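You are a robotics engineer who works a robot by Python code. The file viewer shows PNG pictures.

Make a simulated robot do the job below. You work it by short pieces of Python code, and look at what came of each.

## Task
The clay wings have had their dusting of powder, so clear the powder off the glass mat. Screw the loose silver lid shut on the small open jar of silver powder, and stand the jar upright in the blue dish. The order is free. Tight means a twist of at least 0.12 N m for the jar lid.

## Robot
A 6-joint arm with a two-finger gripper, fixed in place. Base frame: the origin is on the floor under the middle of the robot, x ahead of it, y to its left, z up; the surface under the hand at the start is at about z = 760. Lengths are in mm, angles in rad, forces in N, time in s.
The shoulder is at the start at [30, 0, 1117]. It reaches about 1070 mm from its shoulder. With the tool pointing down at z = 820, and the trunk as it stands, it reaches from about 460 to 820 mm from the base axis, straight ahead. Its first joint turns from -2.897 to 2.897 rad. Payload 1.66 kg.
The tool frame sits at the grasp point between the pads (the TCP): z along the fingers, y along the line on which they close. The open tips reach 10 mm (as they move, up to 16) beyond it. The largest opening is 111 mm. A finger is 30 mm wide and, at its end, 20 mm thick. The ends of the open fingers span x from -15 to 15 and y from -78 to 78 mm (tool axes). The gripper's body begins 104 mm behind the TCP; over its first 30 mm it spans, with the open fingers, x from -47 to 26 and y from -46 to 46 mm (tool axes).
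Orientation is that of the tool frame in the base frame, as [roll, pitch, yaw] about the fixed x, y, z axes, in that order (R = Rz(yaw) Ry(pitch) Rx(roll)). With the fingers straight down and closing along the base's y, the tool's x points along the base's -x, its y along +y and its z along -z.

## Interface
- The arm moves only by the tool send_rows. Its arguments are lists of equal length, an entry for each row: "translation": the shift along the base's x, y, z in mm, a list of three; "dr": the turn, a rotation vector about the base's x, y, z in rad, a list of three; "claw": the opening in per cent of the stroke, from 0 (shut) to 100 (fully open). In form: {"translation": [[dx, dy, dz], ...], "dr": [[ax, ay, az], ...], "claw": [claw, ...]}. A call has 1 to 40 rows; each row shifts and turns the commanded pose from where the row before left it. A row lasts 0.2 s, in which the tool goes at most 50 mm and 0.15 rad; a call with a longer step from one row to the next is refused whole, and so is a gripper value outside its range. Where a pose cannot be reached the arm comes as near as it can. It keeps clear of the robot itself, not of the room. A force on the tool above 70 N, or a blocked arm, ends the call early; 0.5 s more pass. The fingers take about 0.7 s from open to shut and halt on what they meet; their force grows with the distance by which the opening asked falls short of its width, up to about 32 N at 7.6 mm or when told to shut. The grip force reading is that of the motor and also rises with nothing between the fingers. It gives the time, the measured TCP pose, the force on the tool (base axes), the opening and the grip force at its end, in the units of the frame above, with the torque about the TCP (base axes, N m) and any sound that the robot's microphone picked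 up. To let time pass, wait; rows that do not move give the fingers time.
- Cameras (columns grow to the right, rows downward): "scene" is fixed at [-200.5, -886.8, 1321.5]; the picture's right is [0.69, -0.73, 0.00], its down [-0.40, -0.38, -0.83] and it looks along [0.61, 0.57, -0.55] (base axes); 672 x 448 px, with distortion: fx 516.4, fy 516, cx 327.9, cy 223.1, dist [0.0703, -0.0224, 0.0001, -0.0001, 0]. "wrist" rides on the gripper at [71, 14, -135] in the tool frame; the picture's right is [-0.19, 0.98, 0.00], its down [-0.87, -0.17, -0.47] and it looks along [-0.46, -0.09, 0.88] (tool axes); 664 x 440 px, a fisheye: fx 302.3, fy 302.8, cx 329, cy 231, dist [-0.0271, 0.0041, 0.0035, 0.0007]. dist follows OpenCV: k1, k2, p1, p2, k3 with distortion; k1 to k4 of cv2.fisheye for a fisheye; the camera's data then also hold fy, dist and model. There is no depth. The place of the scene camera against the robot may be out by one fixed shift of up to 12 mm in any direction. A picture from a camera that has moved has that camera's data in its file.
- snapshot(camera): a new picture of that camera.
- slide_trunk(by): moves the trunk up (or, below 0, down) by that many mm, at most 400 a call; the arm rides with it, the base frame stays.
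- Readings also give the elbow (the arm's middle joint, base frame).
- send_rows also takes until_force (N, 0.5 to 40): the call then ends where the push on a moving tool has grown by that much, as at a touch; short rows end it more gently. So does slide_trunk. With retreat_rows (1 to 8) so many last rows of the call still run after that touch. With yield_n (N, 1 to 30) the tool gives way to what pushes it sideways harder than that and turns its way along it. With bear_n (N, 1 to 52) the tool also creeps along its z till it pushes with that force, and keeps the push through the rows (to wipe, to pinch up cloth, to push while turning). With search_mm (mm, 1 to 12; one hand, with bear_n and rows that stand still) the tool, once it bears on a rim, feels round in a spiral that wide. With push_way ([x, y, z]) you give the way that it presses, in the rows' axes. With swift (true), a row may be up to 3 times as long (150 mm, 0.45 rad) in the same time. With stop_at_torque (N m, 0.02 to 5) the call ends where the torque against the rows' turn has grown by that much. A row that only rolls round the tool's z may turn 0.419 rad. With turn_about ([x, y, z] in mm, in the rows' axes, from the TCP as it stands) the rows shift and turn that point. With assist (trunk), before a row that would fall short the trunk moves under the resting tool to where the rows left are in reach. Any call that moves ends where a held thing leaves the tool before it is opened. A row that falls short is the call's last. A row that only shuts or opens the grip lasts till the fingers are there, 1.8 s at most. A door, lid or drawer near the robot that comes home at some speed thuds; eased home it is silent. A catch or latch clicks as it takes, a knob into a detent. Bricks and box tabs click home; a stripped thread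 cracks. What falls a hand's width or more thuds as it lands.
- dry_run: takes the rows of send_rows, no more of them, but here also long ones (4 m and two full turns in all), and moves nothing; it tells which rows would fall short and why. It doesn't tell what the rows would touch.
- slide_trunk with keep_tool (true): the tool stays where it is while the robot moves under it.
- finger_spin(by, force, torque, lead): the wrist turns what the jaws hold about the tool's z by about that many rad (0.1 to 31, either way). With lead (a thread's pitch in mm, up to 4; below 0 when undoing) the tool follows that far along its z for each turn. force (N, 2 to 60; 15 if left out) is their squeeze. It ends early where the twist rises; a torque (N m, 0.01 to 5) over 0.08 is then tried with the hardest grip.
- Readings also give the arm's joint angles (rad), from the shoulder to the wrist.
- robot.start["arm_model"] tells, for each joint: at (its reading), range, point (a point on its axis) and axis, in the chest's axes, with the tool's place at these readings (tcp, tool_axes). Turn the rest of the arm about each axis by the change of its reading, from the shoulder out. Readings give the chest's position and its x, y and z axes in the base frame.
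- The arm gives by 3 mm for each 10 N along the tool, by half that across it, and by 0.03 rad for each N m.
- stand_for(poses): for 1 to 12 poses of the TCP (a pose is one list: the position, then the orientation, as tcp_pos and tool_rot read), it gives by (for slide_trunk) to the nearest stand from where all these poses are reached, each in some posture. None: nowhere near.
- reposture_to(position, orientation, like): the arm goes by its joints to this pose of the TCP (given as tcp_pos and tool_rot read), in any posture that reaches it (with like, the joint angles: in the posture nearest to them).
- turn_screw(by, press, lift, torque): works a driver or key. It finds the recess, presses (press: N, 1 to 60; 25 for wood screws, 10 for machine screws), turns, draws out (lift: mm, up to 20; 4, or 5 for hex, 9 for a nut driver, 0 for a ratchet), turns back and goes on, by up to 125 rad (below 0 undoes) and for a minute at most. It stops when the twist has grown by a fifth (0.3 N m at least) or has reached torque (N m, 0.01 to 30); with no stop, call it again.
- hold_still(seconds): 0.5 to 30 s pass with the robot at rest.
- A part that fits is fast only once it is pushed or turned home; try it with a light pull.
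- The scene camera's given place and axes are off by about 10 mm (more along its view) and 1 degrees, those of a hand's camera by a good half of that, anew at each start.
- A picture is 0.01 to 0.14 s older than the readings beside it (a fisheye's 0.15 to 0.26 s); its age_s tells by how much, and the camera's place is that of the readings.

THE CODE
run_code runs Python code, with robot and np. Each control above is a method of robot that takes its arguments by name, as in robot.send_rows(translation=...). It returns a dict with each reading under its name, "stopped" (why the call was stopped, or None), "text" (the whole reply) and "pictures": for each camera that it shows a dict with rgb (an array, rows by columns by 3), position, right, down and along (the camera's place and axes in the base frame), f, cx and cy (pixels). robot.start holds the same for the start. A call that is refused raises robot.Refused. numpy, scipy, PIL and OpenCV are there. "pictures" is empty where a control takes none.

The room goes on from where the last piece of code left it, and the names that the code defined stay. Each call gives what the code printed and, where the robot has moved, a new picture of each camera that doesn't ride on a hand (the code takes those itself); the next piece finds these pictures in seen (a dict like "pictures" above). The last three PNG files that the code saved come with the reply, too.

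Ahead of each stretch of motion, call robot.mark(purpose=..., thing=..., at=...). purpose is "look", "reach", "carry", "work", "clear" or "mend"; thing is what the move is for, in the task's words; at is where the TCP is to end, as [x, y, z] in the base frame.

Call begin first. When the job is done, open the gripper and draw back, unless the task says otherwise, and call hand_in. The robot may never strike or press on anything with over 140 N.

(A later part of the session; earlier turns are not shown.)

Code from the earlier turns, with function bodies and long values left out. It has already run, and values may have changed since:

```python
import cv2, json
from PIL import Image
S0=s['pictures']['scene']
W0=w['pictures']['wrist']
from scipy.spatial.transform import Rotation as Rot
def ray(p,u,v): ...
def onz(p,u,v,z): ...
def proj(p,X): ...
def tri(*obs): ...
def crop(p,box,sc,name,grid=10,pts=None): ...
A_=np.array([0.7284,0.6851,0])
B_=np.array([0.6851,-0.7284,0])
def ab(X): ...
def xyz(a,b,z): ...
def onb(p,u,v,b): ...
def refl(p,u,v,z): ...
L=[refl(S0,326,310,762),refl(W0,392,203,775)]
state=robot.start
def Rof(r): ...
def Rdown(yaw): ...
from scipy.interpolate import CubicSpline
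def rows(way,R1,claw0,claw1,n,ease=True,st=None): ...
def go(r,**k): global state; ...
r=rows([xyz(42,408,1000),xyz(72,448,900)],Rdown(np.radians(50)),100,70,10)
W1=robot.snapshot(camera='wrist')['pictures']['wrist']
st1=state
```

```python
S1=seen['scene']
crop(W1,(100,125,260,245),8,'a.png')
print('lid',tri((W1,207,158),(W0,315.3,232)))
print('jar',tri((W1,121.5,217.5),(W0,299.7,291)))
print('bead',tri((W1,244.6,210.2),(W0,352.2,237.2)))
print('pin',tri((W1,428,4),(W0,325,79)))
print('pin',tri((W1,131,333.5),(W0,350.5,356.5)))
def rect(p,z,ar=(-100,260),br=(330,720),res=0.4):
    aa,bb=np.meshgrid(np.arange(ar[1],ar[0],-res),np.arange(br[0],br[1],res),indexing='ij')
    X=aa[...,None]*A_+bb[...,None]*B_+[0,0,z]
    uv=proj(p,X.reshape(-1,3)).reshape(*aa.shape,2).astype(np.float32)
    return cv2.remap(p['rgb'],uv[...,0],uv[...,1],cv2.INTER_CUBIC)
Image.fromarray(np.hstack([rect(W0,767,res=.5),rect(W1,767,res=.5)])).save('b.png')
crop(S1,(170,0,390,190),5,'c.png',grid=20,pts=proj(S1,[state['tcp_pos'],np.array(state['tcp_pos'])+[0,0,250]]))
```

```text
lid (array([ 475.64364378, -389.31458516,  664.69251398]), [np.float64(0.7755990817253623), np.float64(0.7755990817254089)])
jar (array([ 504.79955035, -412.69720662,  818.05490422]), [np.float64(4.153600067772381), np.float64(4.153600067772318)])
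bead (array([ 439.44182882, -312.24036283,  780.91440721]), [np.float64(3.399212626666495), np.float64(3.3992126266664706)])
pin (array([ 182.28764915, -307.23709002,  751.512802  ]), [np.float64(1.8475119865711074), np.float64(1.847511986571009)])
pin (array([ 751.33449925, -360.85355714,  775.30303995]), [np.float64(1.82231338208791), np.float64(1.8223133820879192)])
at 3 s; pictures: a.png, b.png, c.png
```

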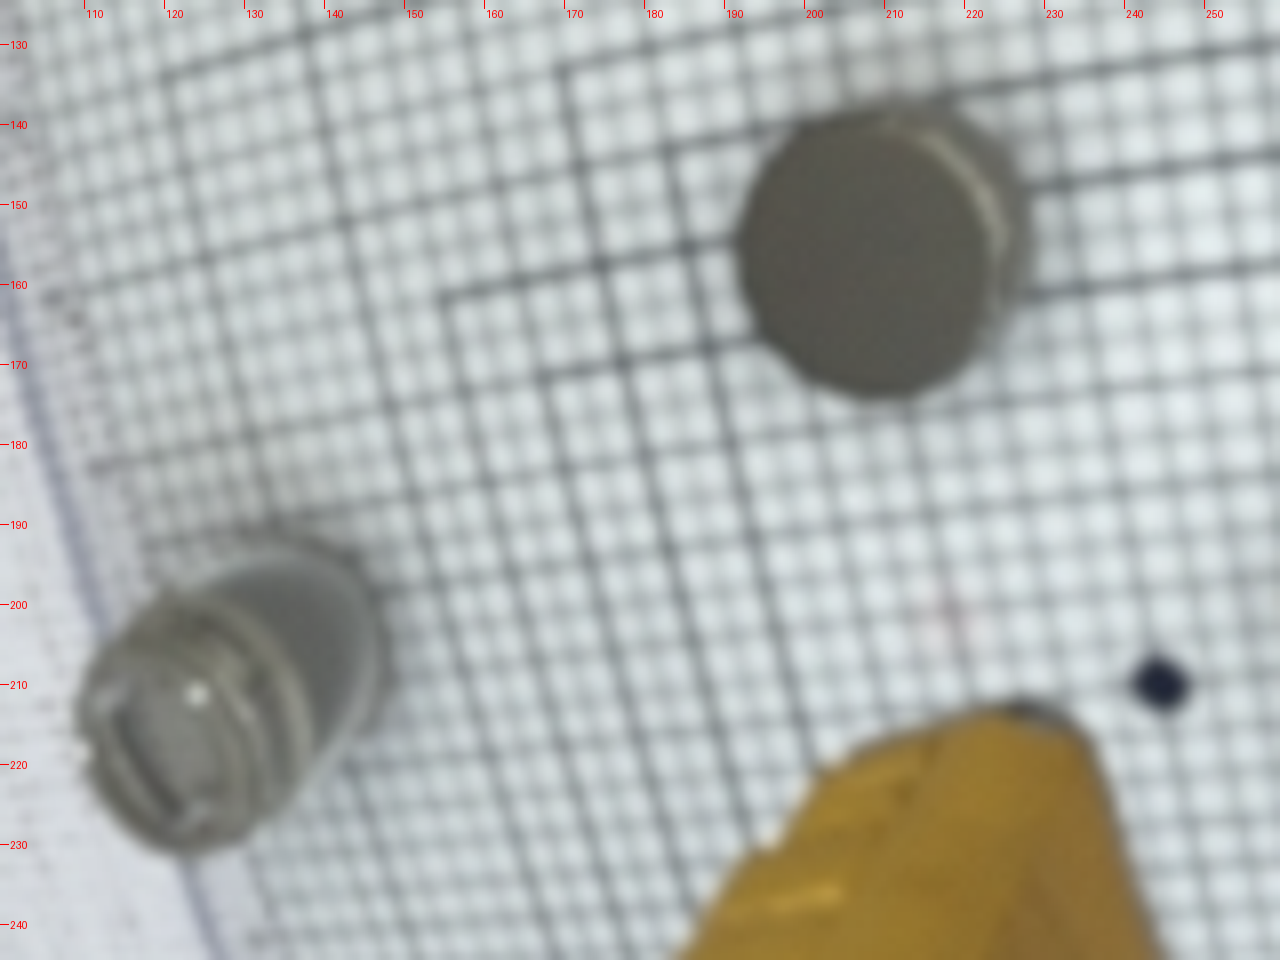

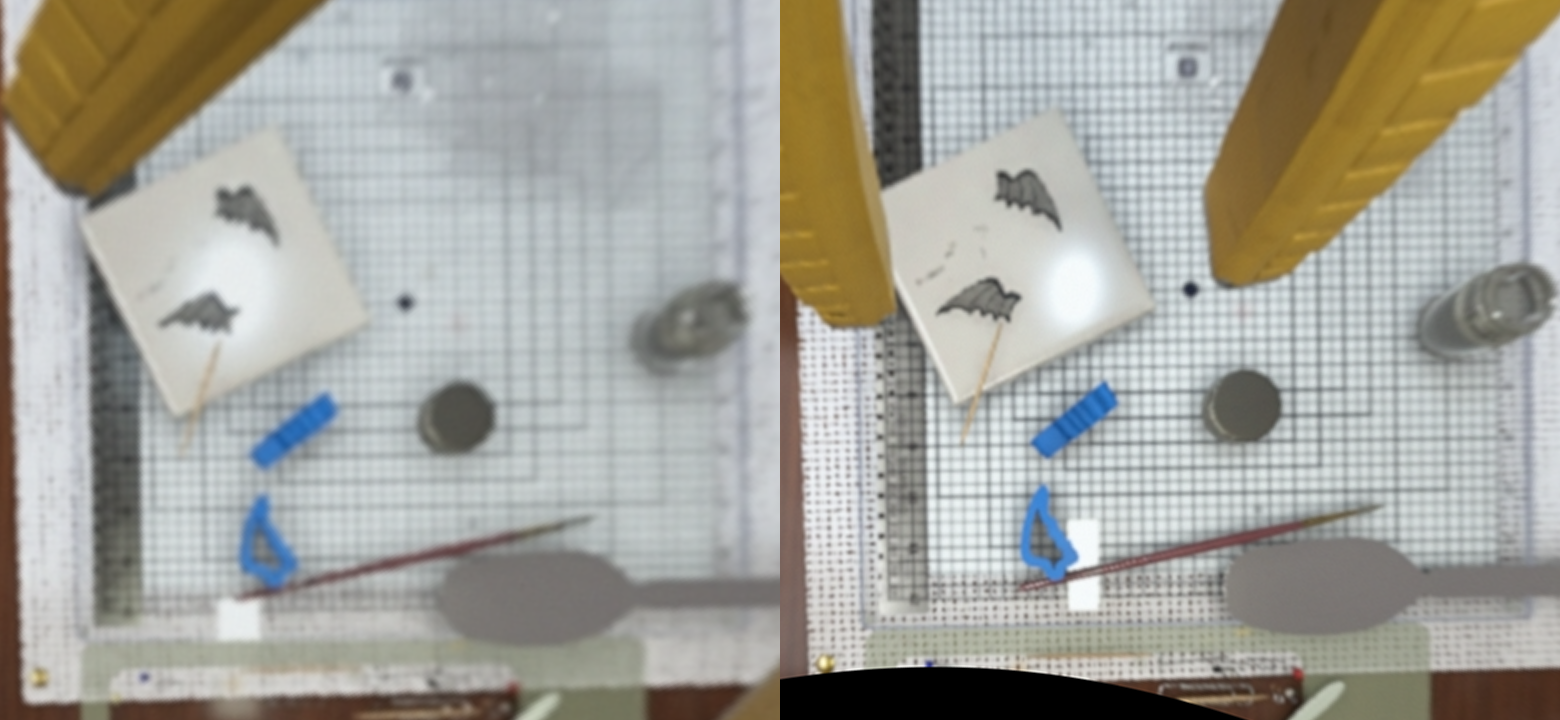

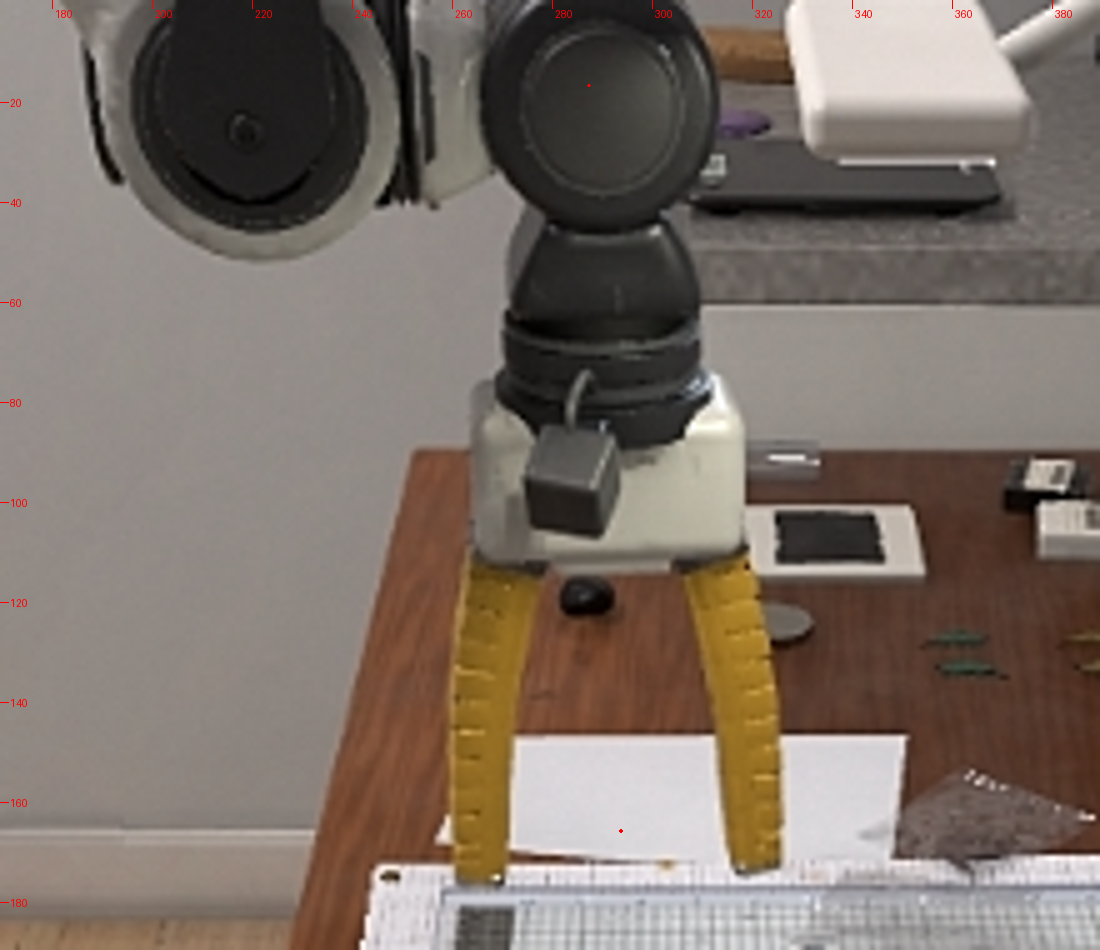

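```python
tgt=xyz(51,552,815)
robot.mark(purpose='reach',thing='loose silver lid',at=list(xyz(51,552,785)))
state=robot.slide_trunk(by=-112,keep_tool=True);print(state['text'])
r=rows([xyz(62,505,848),tgt],Rdown(np.radians(123)),70,50,9)
d=robot.dry_run(**r)['text'];print(d)
if 'every row' in d:
    go(r)
    W2=robot.snapshot(camera='wrist')['pictures']['wrist'];st2=state
    Image.fromarray(W2['rgb']).resize((1328,880),Image.LANCZOS).save('w.png')
print(tgt)
```

```text
time_s: 5.0
tcp_pos: [361.2, -276.0, 898.3]
tool_rot: [-3.14, 0.0, -2.266]
wrist_force: [-1.0, -0.9, 0.4]
torque: [0.06, 0.01, -0.02]
opening: 76.9
gripper_force: 0.6
joint angles: [0.696, 0.185, 0.0, 2.285, 0.0, 1.569, -1.573]
elbow: [82.7, -45.8, 1374.6]
trunk travel left (down, up): [-3.0, 587.0]
chest position: [-0.3, -0.3, 1005.2]
chest axes: [[1.0, 0.0, 0.0], [0.0, 1.0, 0.0], [0.0, 0.0, 1.0]]
every row is in reach
Traceback (most recent call last):
  File "code8", line 8, in <module>
    go(r)
    ~~^^^
  File "code5", line 23, in go
    state=robot.send_rows(**r,**k);print(state['text']);return state
Refused: row 3 steps farther than a row can; nothing moved
at 5 s; pictures: scene
```

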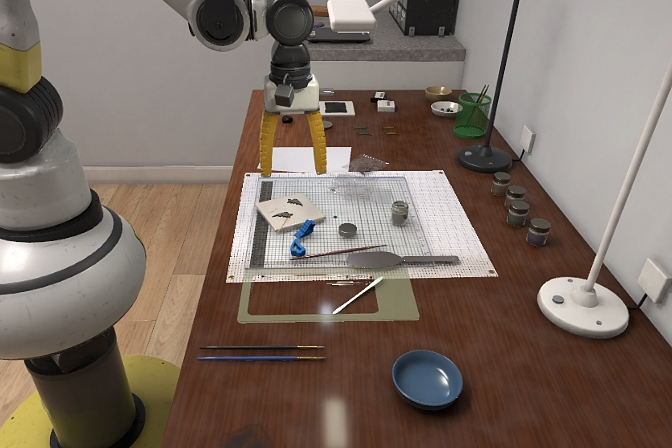

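```python
W1b=robot.snapshot(camera='wrist')['pictures']['wrist'];st1b=state
r=rows([xyz(62,505,848),tgt],Rdown(np.radians(123)),70,50,12)
print(np.abs(r['dr']).max())
go(r)
W2=robot.snapshot(camera='wrist')['pictures']['wrist'];st2=state
Image.fromarray(W2['rgb']).resize((1328,880),Image.LANCZOS).save('w.png')
print(tgt)
```

```text
0.13940116146875509
time_s: 7.9
tcp_pos: [416.1, -367.1, 815.2]
tool_rot: [3.138, 0.004, -0.998]
wrist_force: [-0.5, -0.9, -0.1]
torque: [0.0, 0.02, 0.0]
opening: 57.0
gripper_force: 1.3
joint angles: [0.757, 0.572, 0.0, 2.407, -0.003, 1.578, -2.902]
elbow: [178.3, -138.7, 1322.1]
joints allow a turn about the tool's z of: [5.76, 0.0]
trunk travel left (down, up): [-3.0, 587.0]
chest position: [-0.3, -0.2, 1005.2]
chest axes: [[1.0, 0.0, 0.0], [0.0, 1.0, -0.0001], [0.0, 0.0001, 1.0]]
[ 415.3236 -367.1367  815.    ]
at 8 s; pictures: scene, w.png
```

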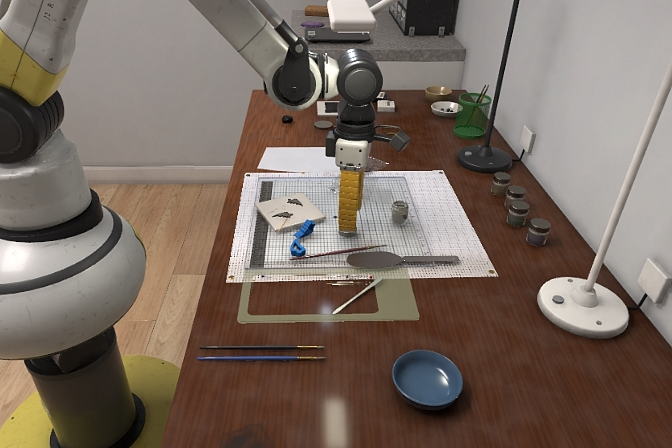

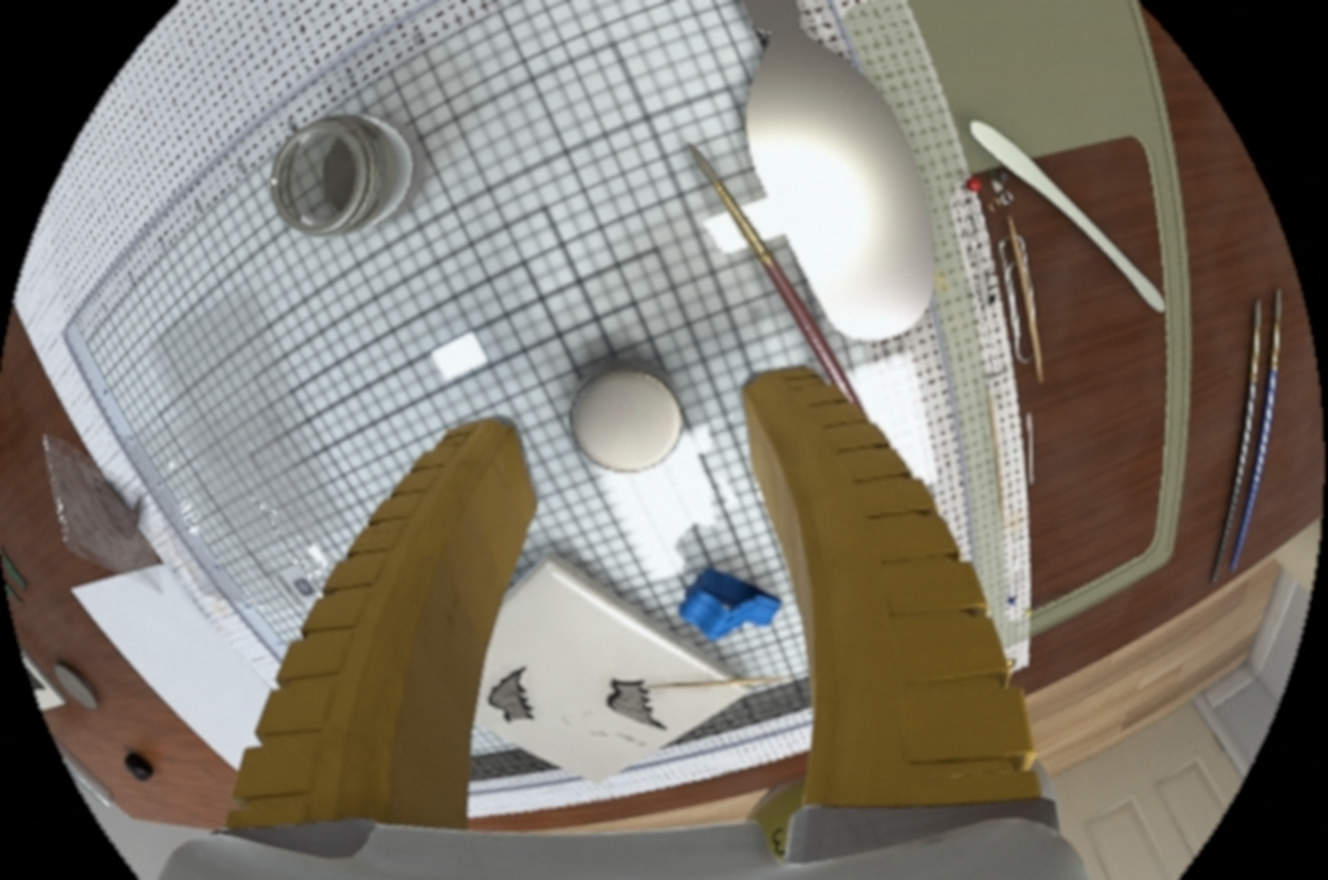

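```python
S2=seen['scene']
Image.fromarray(np.hstack([rect(W1,767,res=.5),rect(W2,767,res=.5)])).save('b.png')
crop(W2,(125,45,225,130),11,'a.png')
crop(W2,(230,160,400,270),8,'c.png')
for p,st in ((W0,robot.start),(W1,st1),(W1b,st1b),(W2,st2)):
    R=Rof(st); print(R.inv().apply(p['position']-np.array(st['tcp_pos'])),R.inv().apply(np.array([p['right'],p['down'],p['along']])).round(4).tolist())
```

```text
[  71.92673212   13.82245408 -134.81997244] [[-0.1906, 0.9817, 0.001], [-0.865, -0.1674, -0.4731], [-0.4642, -0.091, 0.8811]]
[  69.54275097   12.67673932 -135.22036114] [[-0.1889, 0.982, 0.0009], [-0.8659, -0.1661, -0.4719], [-0.4633, -0.09, 0.8816]]
[  71.20791549   13.96392913 -135.02241094] [[-0.1895, 0.9819, -0.0009], [-0.866, -0.1677, -0.4711], [-0.4627, -0.0886, 0.8821]]
[  70.26884096   12.46886858 -133.83821318] [[-0.1908, 0.9817, 0.0001], [-0.8649, -0.1681, -0.4729], [-0.4642, -0.0904, 0.881]]
at 8 s; pictures: b.png, a.png, c.png
```

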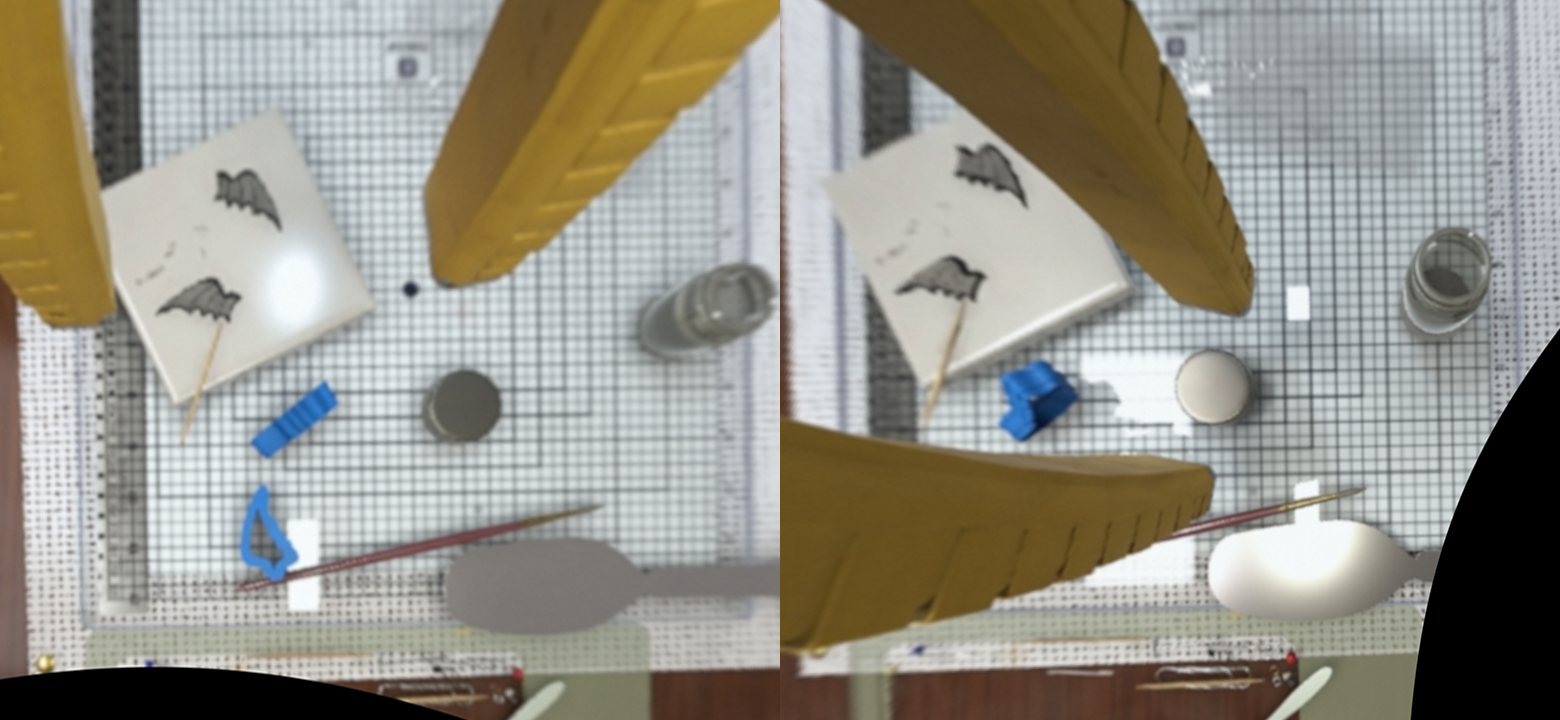

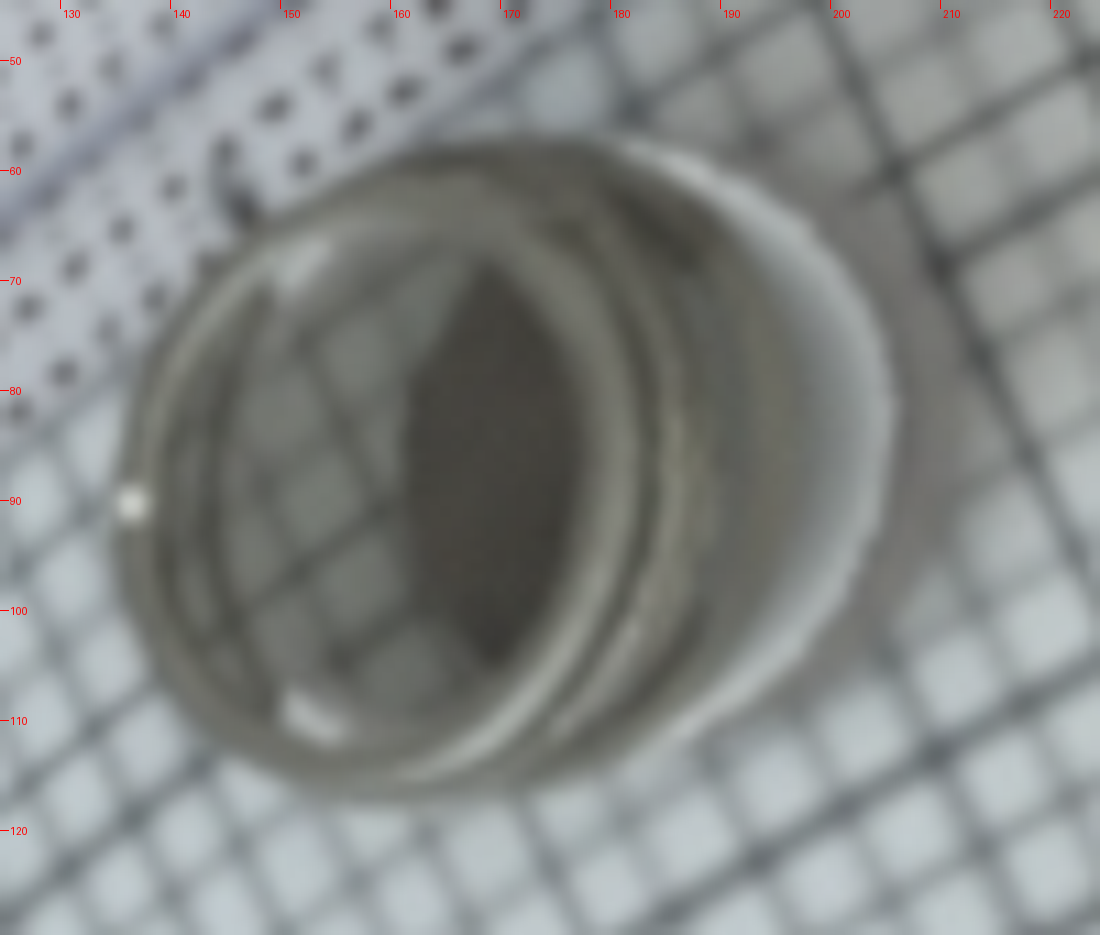

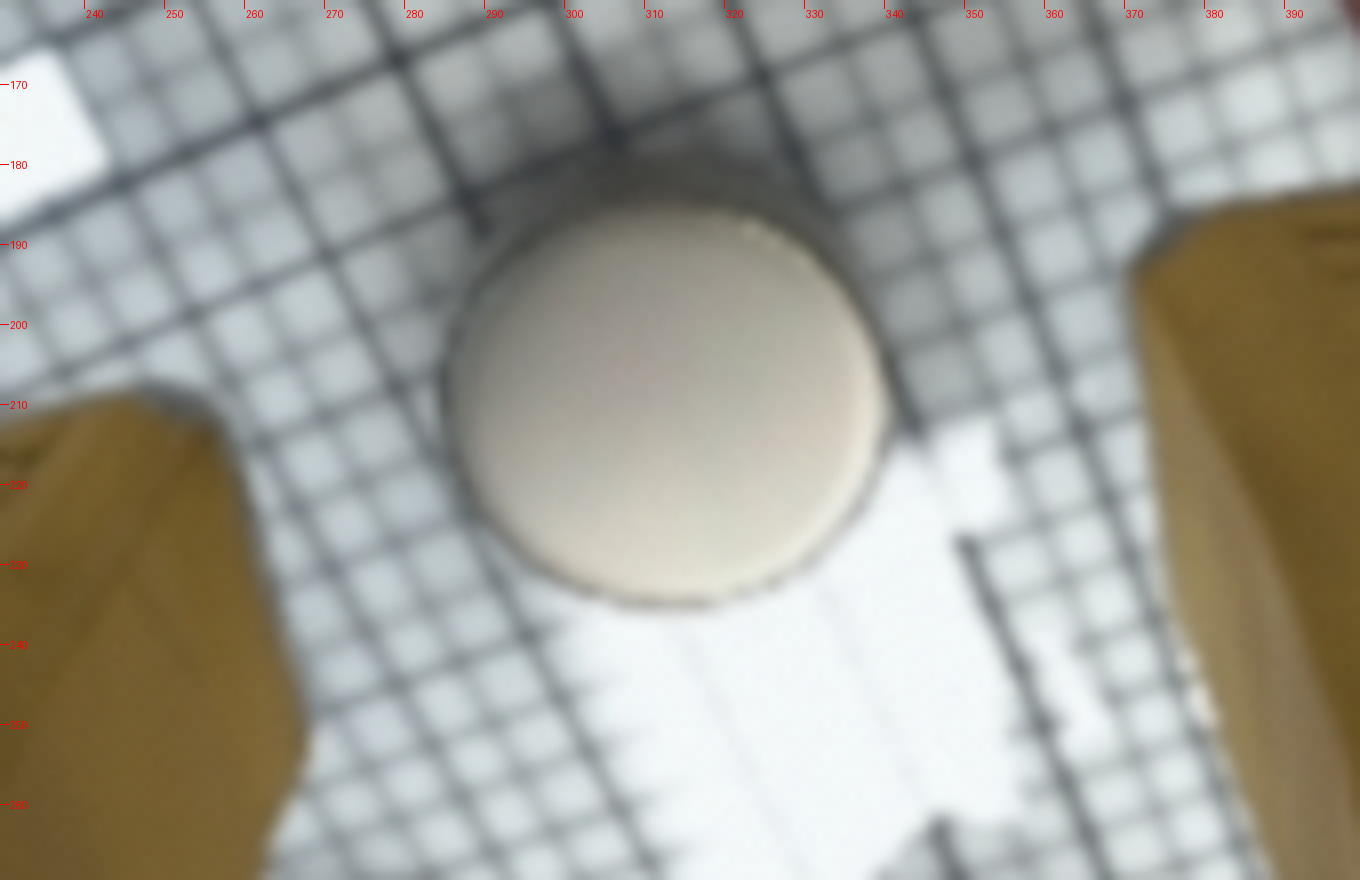

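```python
from scipy.optimize import least_squares
sn=robot.snapshot(camera='wrist');print(sn['text']);print(sn['pictures']['wrist']['position'],W2['position'])
Ct=np.array([[-0.19,0.9818,0.0],[-0.8655,-0.1675,-0.4722],[-0.4636,-0.0897,0.8815]])
U,_,Vt=np.linalg.svd(Ct);Ct=U@Vt   # rows: camera axes in tool frame
def corr(p,x,e=np.zeros(6)):
    M=np.array([p['right'],p['down'],p['along']]).T;U,_,Vt=np.linalg.svd(M);M=U@Vt
    Rt=M@Ct
    M2=Rot.from_rotvec(e[3:]).as_matrix()@M@Rot.from_rotvec(x[3:6]).as_matrix()
    q=dict(p);q['position']=p['position']+Rt@x[:3]+e[:3];q['right'],q['down'],q['along']=M2.T;return q
def rays(p,uv):
    K=np.array([[p['f'],0,p['cx']],[0,p['fy'],p['cy']],[0,0,1.]])
    pt=np.array(uv,float)[None]
    n=(cv2.fisheye.undistortPoints(pt,K,np.array(p['dist'],float)) if p['model']=='fisheye' else cv2.undistortPoints(pt,K,np.array(p['dist'],float))).reshape(-1,2)
    d=n[:,:1]*p['right']+n[:,1:]*p['down']+p['along'];return d/np.linalg.norm(d,axis=1)[:,None]
def onzs(p,uv,z):
    d=rays(p,uv);return p['position']+d*((z-p['position'][2])/d[:,2])[:,None]
Ws=[W0,W1,W2]
c0=[[(535,479),(585,427),(560,402),(402,80),(39,678),(513,686)],[(540,466),(590,414),(565,388),(408,67),(45,662),(518,674)],[(532,447),(582,396),(557,370),(396,47),(38,650),(512,657)]]
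uv0=[proj(p,[xyz(260-.5*y,330+.5*x,767) for x,y in c]) for p,c in zip(Ws,c0)]
wt=np.array([1,1,1,.3,.3,.3])[:,None]
def f(x):
    P=[onzs(corr(p,x),u,x[6])[:,:2] for p,u in zip(Ws,uv0)]
    return np.r_[((P[0]-P[1])*wt).ravel()/.7,((P[2]-P[1])*wt).ravel()/.5,x[:3]/5,x[3:6]/.008,(x[6]-766)/5]
o=least_squares(f,np.r_[np.zeros(6),766]);X=o.x;print(X.round(4),o.fun.round(1))
Image.fromarray(np.hstack([rect(corr(W1,X),X[6],res=.5),rect(corr(W2,X),X[6],res=.5)])).save('b.png')
```

```text
taken
[ 444.4 -433.1  948.8] [ 444.4 -433.1  948.8]
[-3.084000e+00  6.880700e+00 -1.074000e-01  3.700000e-03  5.500000e-03
 -2.000000e-03  7.657713e+02] [-0.1  0.  -0.1 -0.  -0.5 -0.6  0.1  0.1 -0.2 -0.4  0.2  0.3  0.4  0.5
  0.2 -0.4  0.2 -0.2 -0.3  1.1 -1.6 -1.2 -0.3 -0.8 -0.6  1.4 -0.   0.5
  0.7 -0.2 -0. ]
at 8 s; pictures: b.png
```

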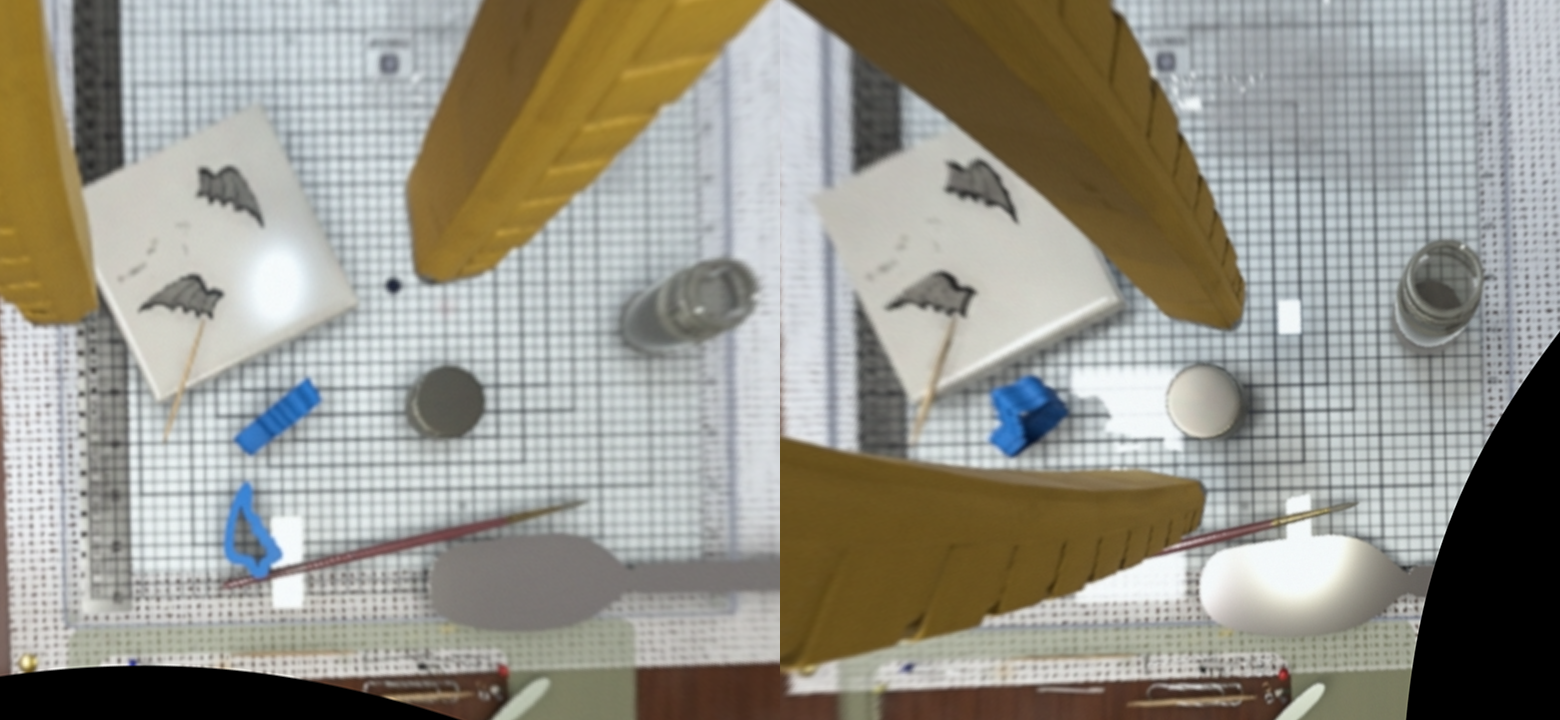

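```python
AR=(-60,290);BR=(390,690);RES=.4
def hp(p,z):
    g=cv2.cvtColor(rect(p,z,AR,BR,RES),cv2.COLOR_RGB2GRAY).astype(np.float32)
    return cv2.GaussianBlur(g,(0,0),1.5)-cv2.GaussianBlur(g,(0,0),7),g
def match(pa,pb,z,thr=.7,S=6,h=24):
    (ia,ga),(ib,gb)=hp(pa,z),hp(pb,z);out=[]
    for y in range(h+S,ia.shape[0]-h-S,24):
        for x in range(h+S,ia.shape[1]-h-S,24):
            if min(cv2.blur(g[y-h:y+h+1,x-h:x+h+1],(11,11)).min() for g in (ga,gb))<130: continue
            if max(g[y-h:y+h+1,x-h:x+h+1].max() for g in (ga,gb))>243: continue
            a_,b_=AR[1]-y*RES,BR[0]+x*RES
            if b_<520 and 45<a_<220: continue
            if a_<5 and b_>530: continue
            m=cv2.matchTemplate(ib[y-h-S:y+h+S+1,x-h-S:x+h+S+1],ia[y-h:y+h+1,x-h:x+h+1],cv2.TM_CCOEFF_NORMED)
            j,i=np.unravel_index(m.argmax(),m.shape)
            if m[j,i]<thr or j in(0,2*S) or i in(0,2*S): continue
            dx=i-S+.5*(m[j,i-1]-m[j,i+1])/(m[j,i-1]-2*m[j,i]+m[j,i+1]);dy=j-S+.5*(m[j-1,i]-m[j+1,i])/(m[j-1,i]-2*m[j,i]+m[j+1,i])
            out.append((xyz(a_,b_,z),xyz(a_-dy*RES,b_+dx*RES,z)))
    out=np.array(out);return proj(pa,out[:,0]),proj(pb,out[:,1])
def BA(Ws,pairs,X,E=None):
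    n=len(Ws);E=np.zeros((n,6)) if E is None else np.vstack([E,np.zeros((n-len(E),6))])
    for it in range(2):
        C=[corr(p,X,e) for p,e in zip(Ws,E)]
        M=[(i,j)+match(C[i],C[j],X[6]) for i,j in pairs]
        def f(v):
            x=v[:7];E=v[7:].reshape(n,6);C=[corr(p,x,e) for p,e in zip(Ws,E)]
            r=[((onzs(C[i],a,x[6])-onzs(C[j],b,x[6]))[:,:2]/(.35 if 0 in(i,j) else .2)).ravel() for i,j,a,b in M]
            return np.r_[np.concatenate(r),x[:3]/5,x[3:6]/.008,(x[6]-766)/5,(E/[.6,.6,.6,.001,.001,.001]).ravel()]
        o=least_squares(f,np.r_[X,E.ravel()],loss='soft_l1',x_scale='jac',f_scale=1.5);X=o.x[:7];E=o.x[7:].reshape(n,6)
    print([len(m[2]) for m in M],'rms',np.sqrt(np.mean(o.fun**2)));print(X.round(4));print(np.sqrt(np.diag(np.linalg.inv(o.jac.T@o.jac)))[:7].round(4));print(E.round(4))
    return X,E
np.set_printoptions(suppress=True,linewidth=150)
Ws=[W0,W1,W1b,W2]
X,E=BA(Ws,[(0,1),(0,3),(1,2),(1,3),(2,3)],X)
C=[corr(p,X,e) for p,e in zip(Ws,E)]
for nm,ob in (('lid',[(C[0],315.3,231.5),(C[1],208.3,156.7),(C[3],312.7,209.7)]),('jar',[(C[0],299.7,291),(C[1],120.3,217.3),(C[3],159,89.5)])):
    P,e=tri(*ob);print(nm,P.round(1),ab(P),np.round(e,2))
print(ab(state['tcp_pos']))
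```

```text
[247, 103, 324, 114, 111] rms 0.6089797780911331
[ -4.528    6.7953   1.7413   0.0044   0.0048  -0.0065 767.5993]
[0.6927 0.8663 3.6995 0.0006 0.0027 0.0049 3.6944]
[[ 0.318   0.5346 -0.4953 -0.0002 -0.0001  0.0006]
 [-0.6561 -0.7102  0.4474 -0.      0.0007  0.0004]
 [ 0.5491 -0.1942  0.3159 -0.0008 -0.0004  0.0006]
 [-0.2473  0.3037 -0.3032  0.0003  0.0008 -0.004 ]]
lid [ 416.1 -360.1  780.1] [ 56.4 547.4 780.1] [0.13 0.12 0.01]
jar [ 513.8 -406.6  807. ] [ 95.7 648.2 807. ] [2.08 0.49 1.64]
[ 51.6 552.5 815.2]
at 8 s; pictures: none, as the robot has not moved
```

```python
def circ(c,r,z,n=48):
    t=np.linspace(0,2*np.pi,n,endpoint=False);return np.c_[c[0]+r*np.cos(t),c[1]+r*np.sin(t),np.full(n,z)]
def fitc(obs,x0,zfix=None):
    def f(x):
        return np.concatenate([np.linalg.norm(onzs(p,uv,x[3])[:,:2]-x[:2],axis=1)-x[2] for p,uv in obs]+[[0 if zfix is None else 10*(x[3]-zfix)]])
    o=least_squares(f,x0);print(o.x.round(2),o.fun.round(1));return o.x
base2=[(206,82),(204.5,74),(199.5,66),(190,59.3),(204.5,92),(200,101),(190,110)]
base1=[(147.7,207),(146.3,200),(142,195),(135,192.7),(146,214),(128,194)]
jb=fitc([(C[3],base2),(C[1],base1)],[513,-407,16,769],769)
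rim2=[(135,91),(137.5,78),(146,67),(138,104),(146,114),(156,117),(168,113),(178,101),(182.7,86),(180,73),(172,63.5)]
rim1=[(109,213),(111,206),(110.5,222),(115,228.5),(122,231.3),(130,224),(130,215),(125,207)]
jr=fitc([(C[3],rim2),(C[1],rim1)],[513,-407,14,808])
lid2=[(312,235.7),(285,211),(341,211),(296,230),(331,229),(290,223),(338,220),(312,184.5),(330,190.5),(296,191)]
lid1=[(191.3,156),(209,175),(195,167),(196,144.5),(201,172.5),(219,171),(225.5,156),(217,141.5),(208,139.5)]
lc=fitc([(C[3],lid2),(C[1],lid1)],[416,-360,16,780])
pts=np.vstack([circ(jb,jb[2],jb[3]),circ(jr,jr[2],jr[3]),circ(lc,lc[2],lc[3]),circ(lc,lc[2],X[6])])
crop(W2,(125,45,225,130),11,'a.png',pts=proj(C[3],pts))
crop(W1,(100,125,260,245),8,'b.png',pts=proj(C[1],pts))
def toolpts(p,P):
    M=np.array([p['right'],p['down'],p['along']]).T;Rt=M@Ct
    return p['position']+(np.array(P,float)-[71,13.7,-135])@Rt.T
fp=toolpts(W2,[(x,y,z) for x in(-15,15) for y in(-28.5,28.5) for z in (0,10,15)]+[(0,0,z) for z in (0,15,35)])
crop(W2,(200,160,430,290),6,'c.png',pts=proj(corr(W2,X),np.vstack([pts,fp])))
```

```text
[ 519.48 -406.81   15.36  769.02] [-0.7 -1.  -1.1  0.1 -0.2  0.8  2.5 -1.1  0.2  0.2 -0.2 -1.4  2.2  0.2]
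[ 515.81 -406.73   14.97  807.73] [ 0.2  0.1 -0.6  0.2  0.4  0.1 -0.5 -1.  -0.6 -0.7 -0.7 -0.1  0.9  0.4  0.7 -0.6 -1.2  1.1  2.   0. ]
[ 415.97 -359.76   16.67  781.42] [ 0.2  0.1  0.3 -0.  -0.3 -0.4 -0.3  0.3  0.1 -0.6  0.3  0.3  0.1 -0.3  0.1 -0.2  0.4  0.3 -0.5  0. ]
at 8 s; pictures: a.png, b.png, c.png
```

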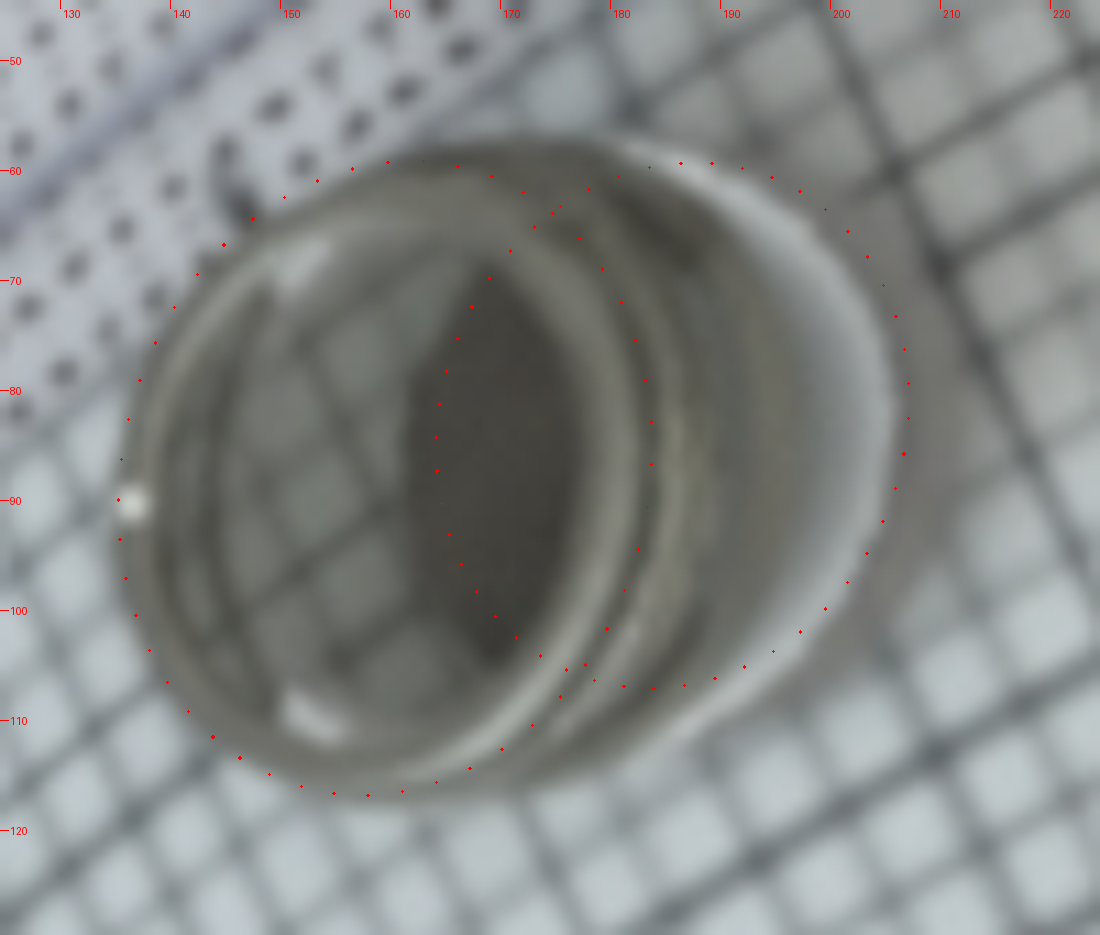

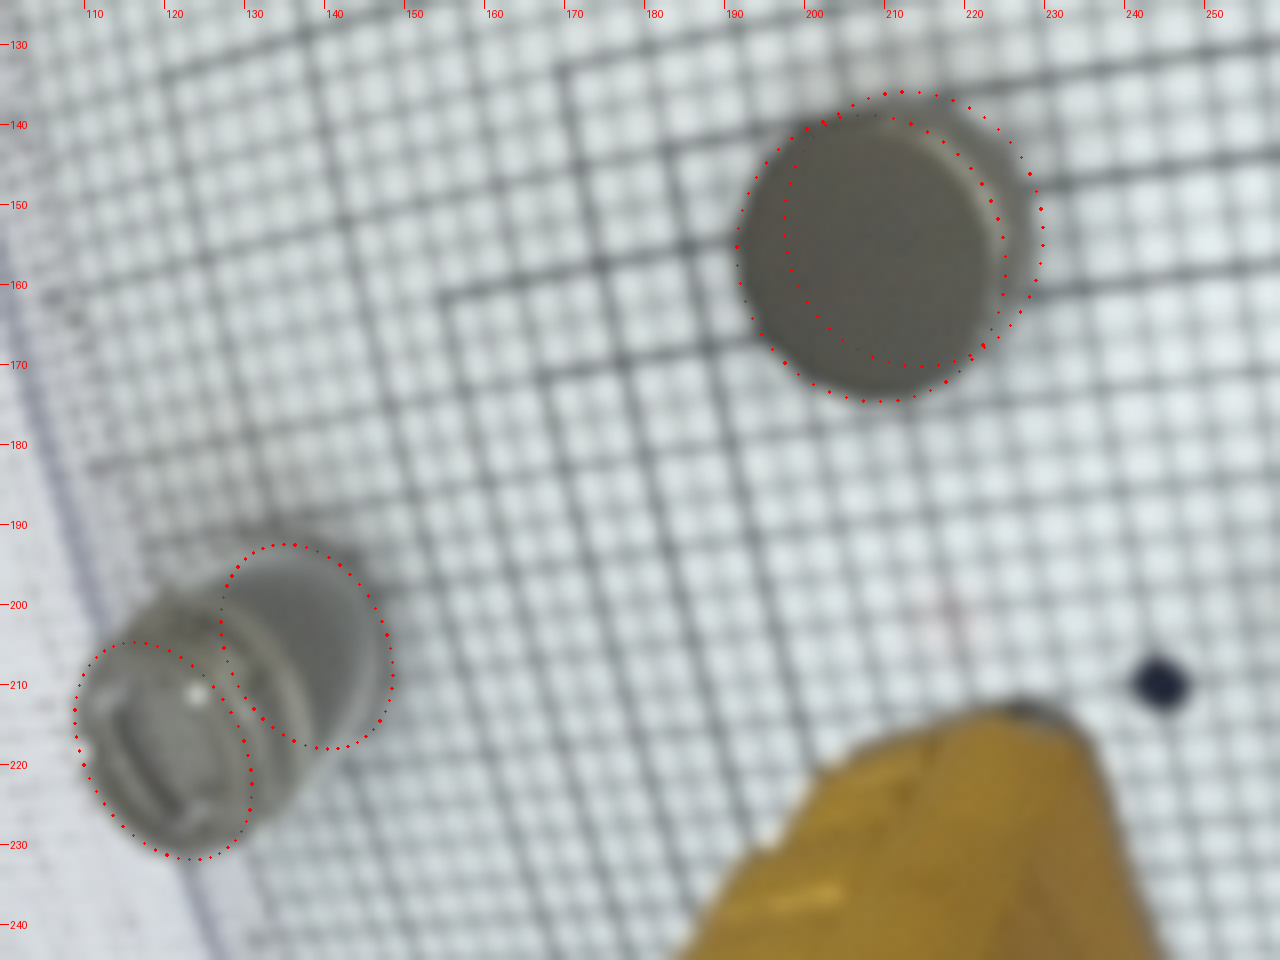

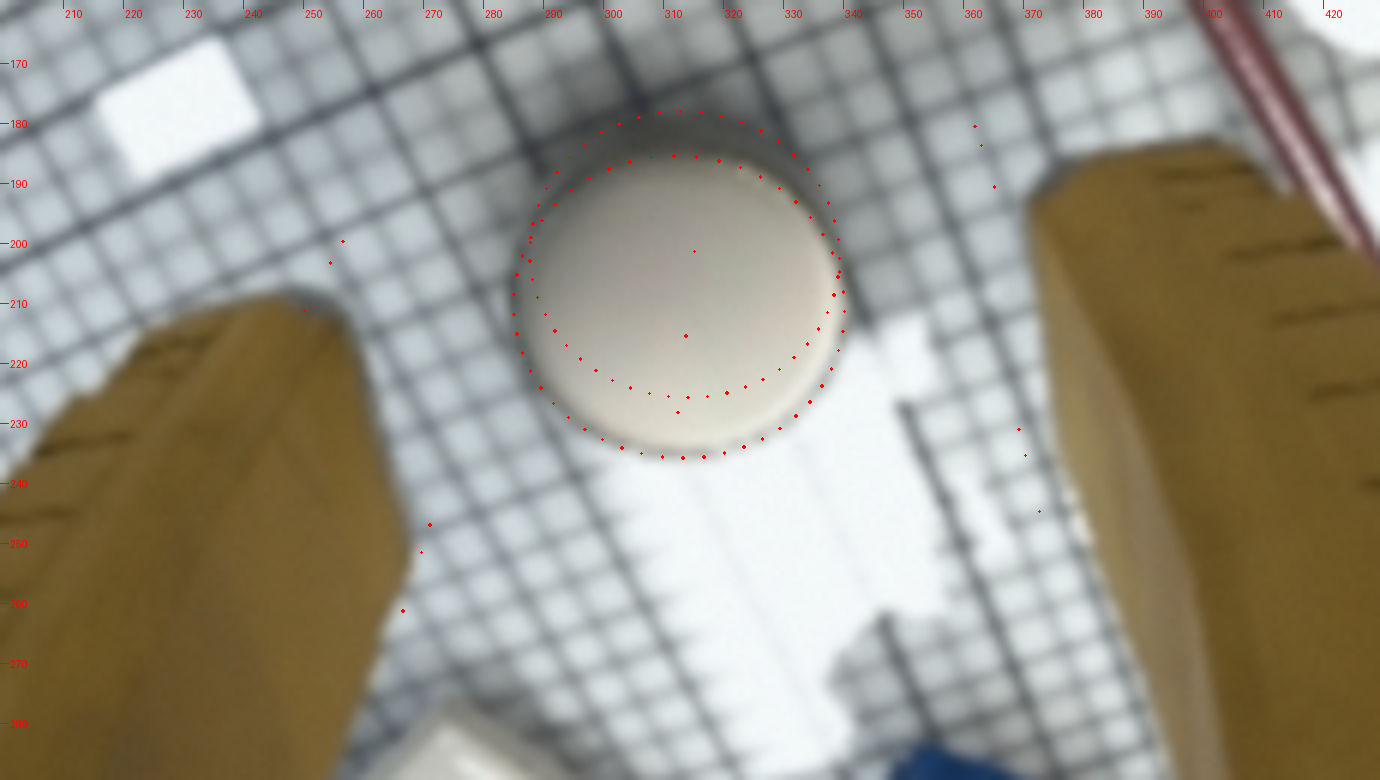

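```python
crop(S2,(315,165,415,250),11,'a.png')
crop(S1,(250,150,350,225),12,'b.png')
bead=onzs(C[1],[(244.5,210)],X[6]+1)[0];print(bead,onzs(C[0],[(352.2,237.2)],X[6]+1))
print('bead',proj(S0,bead),'obs',(334.8,216.6))
print('lid',proj(S0,[416,-359.8,781.4]),'obs',(347.3,227.4))
print('jar',proj(S0,[515.8,-406.7,808]),'obs',(399.7,204.4))
for nm,u,v,ob in (('pinA',325,79,(230.7,277.3)),('pinB',350.5,356.5,(440.5,172)),('pinC',494.5,212.5,(247.3,174.8))):
    print(nm,proj(S0,onz(C[0],u,v,X[6]-3)),ob)
for st in (st1,st2):
    T=np.array(st['tcp_pos']);R=Rof(st);o=st['opening']/2
    print(proj(S0,T+[0,0,250]),proj(S0,T))
    for P in [(15,o,15),(15,o+18,15),(-15,o+18,15),(15,-o,15),(15,-o-18,15),(-15,-o,15)]: print(P,proj(S0,T+R.apply(P)).round(1))
```

```text
[ 444.31923087 -303.20923987  768.59929522] [[ 443.93706796 -303.12373483  768.59929522]]
bead [[336.25994669 213.43924201]] obs (334.8, 216.6)
lid [[348.31970696 224.60881748]] obs (347.3, 227.4)
jar [[401.36578885 201.37862727]] obs (399.7, 204.4)
pinA [[231.86709894 274.69234386]] (230.7, 277.3)
pinB [[444.36075941 168.57670034]] (440.5, 172)
pinC [[250.48942009 172.05939603]] (247.3, 174.8)
[[287.29212228  16.65222259]] [[293.6956015 165.703472 ]]
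(15, 38.45, 15) [[272.9 178.4]]
(15, 56.45, 15) [[262.7 179. ]]
(-15, 56.45, 15) [[262.4 171.1]]
(15, -38.45, 15) [[316.1 175.8]]
(15, -56.45, 15) [[326.1 175.2]]
(-15, -38.45, 15) [[314.4 168.1]]
[[355.93342296  75.60605734]] [[351.73565176 210.82850972]]
(15, 28.5, 15) [[357.5 226.9]]
(15, 46.5, 15) [[356.1 232.4]]
(-15, 46.5, 15) [[339.5 230.6]]
(15, -28.5, 15) [[361.5 210.5]]
(15, -46.5, 15) [[362.7 205.6]]
(-15, -28.5, 15) [[345.8 208.9]]
at 8 s; pictures: a.png, b.png
```

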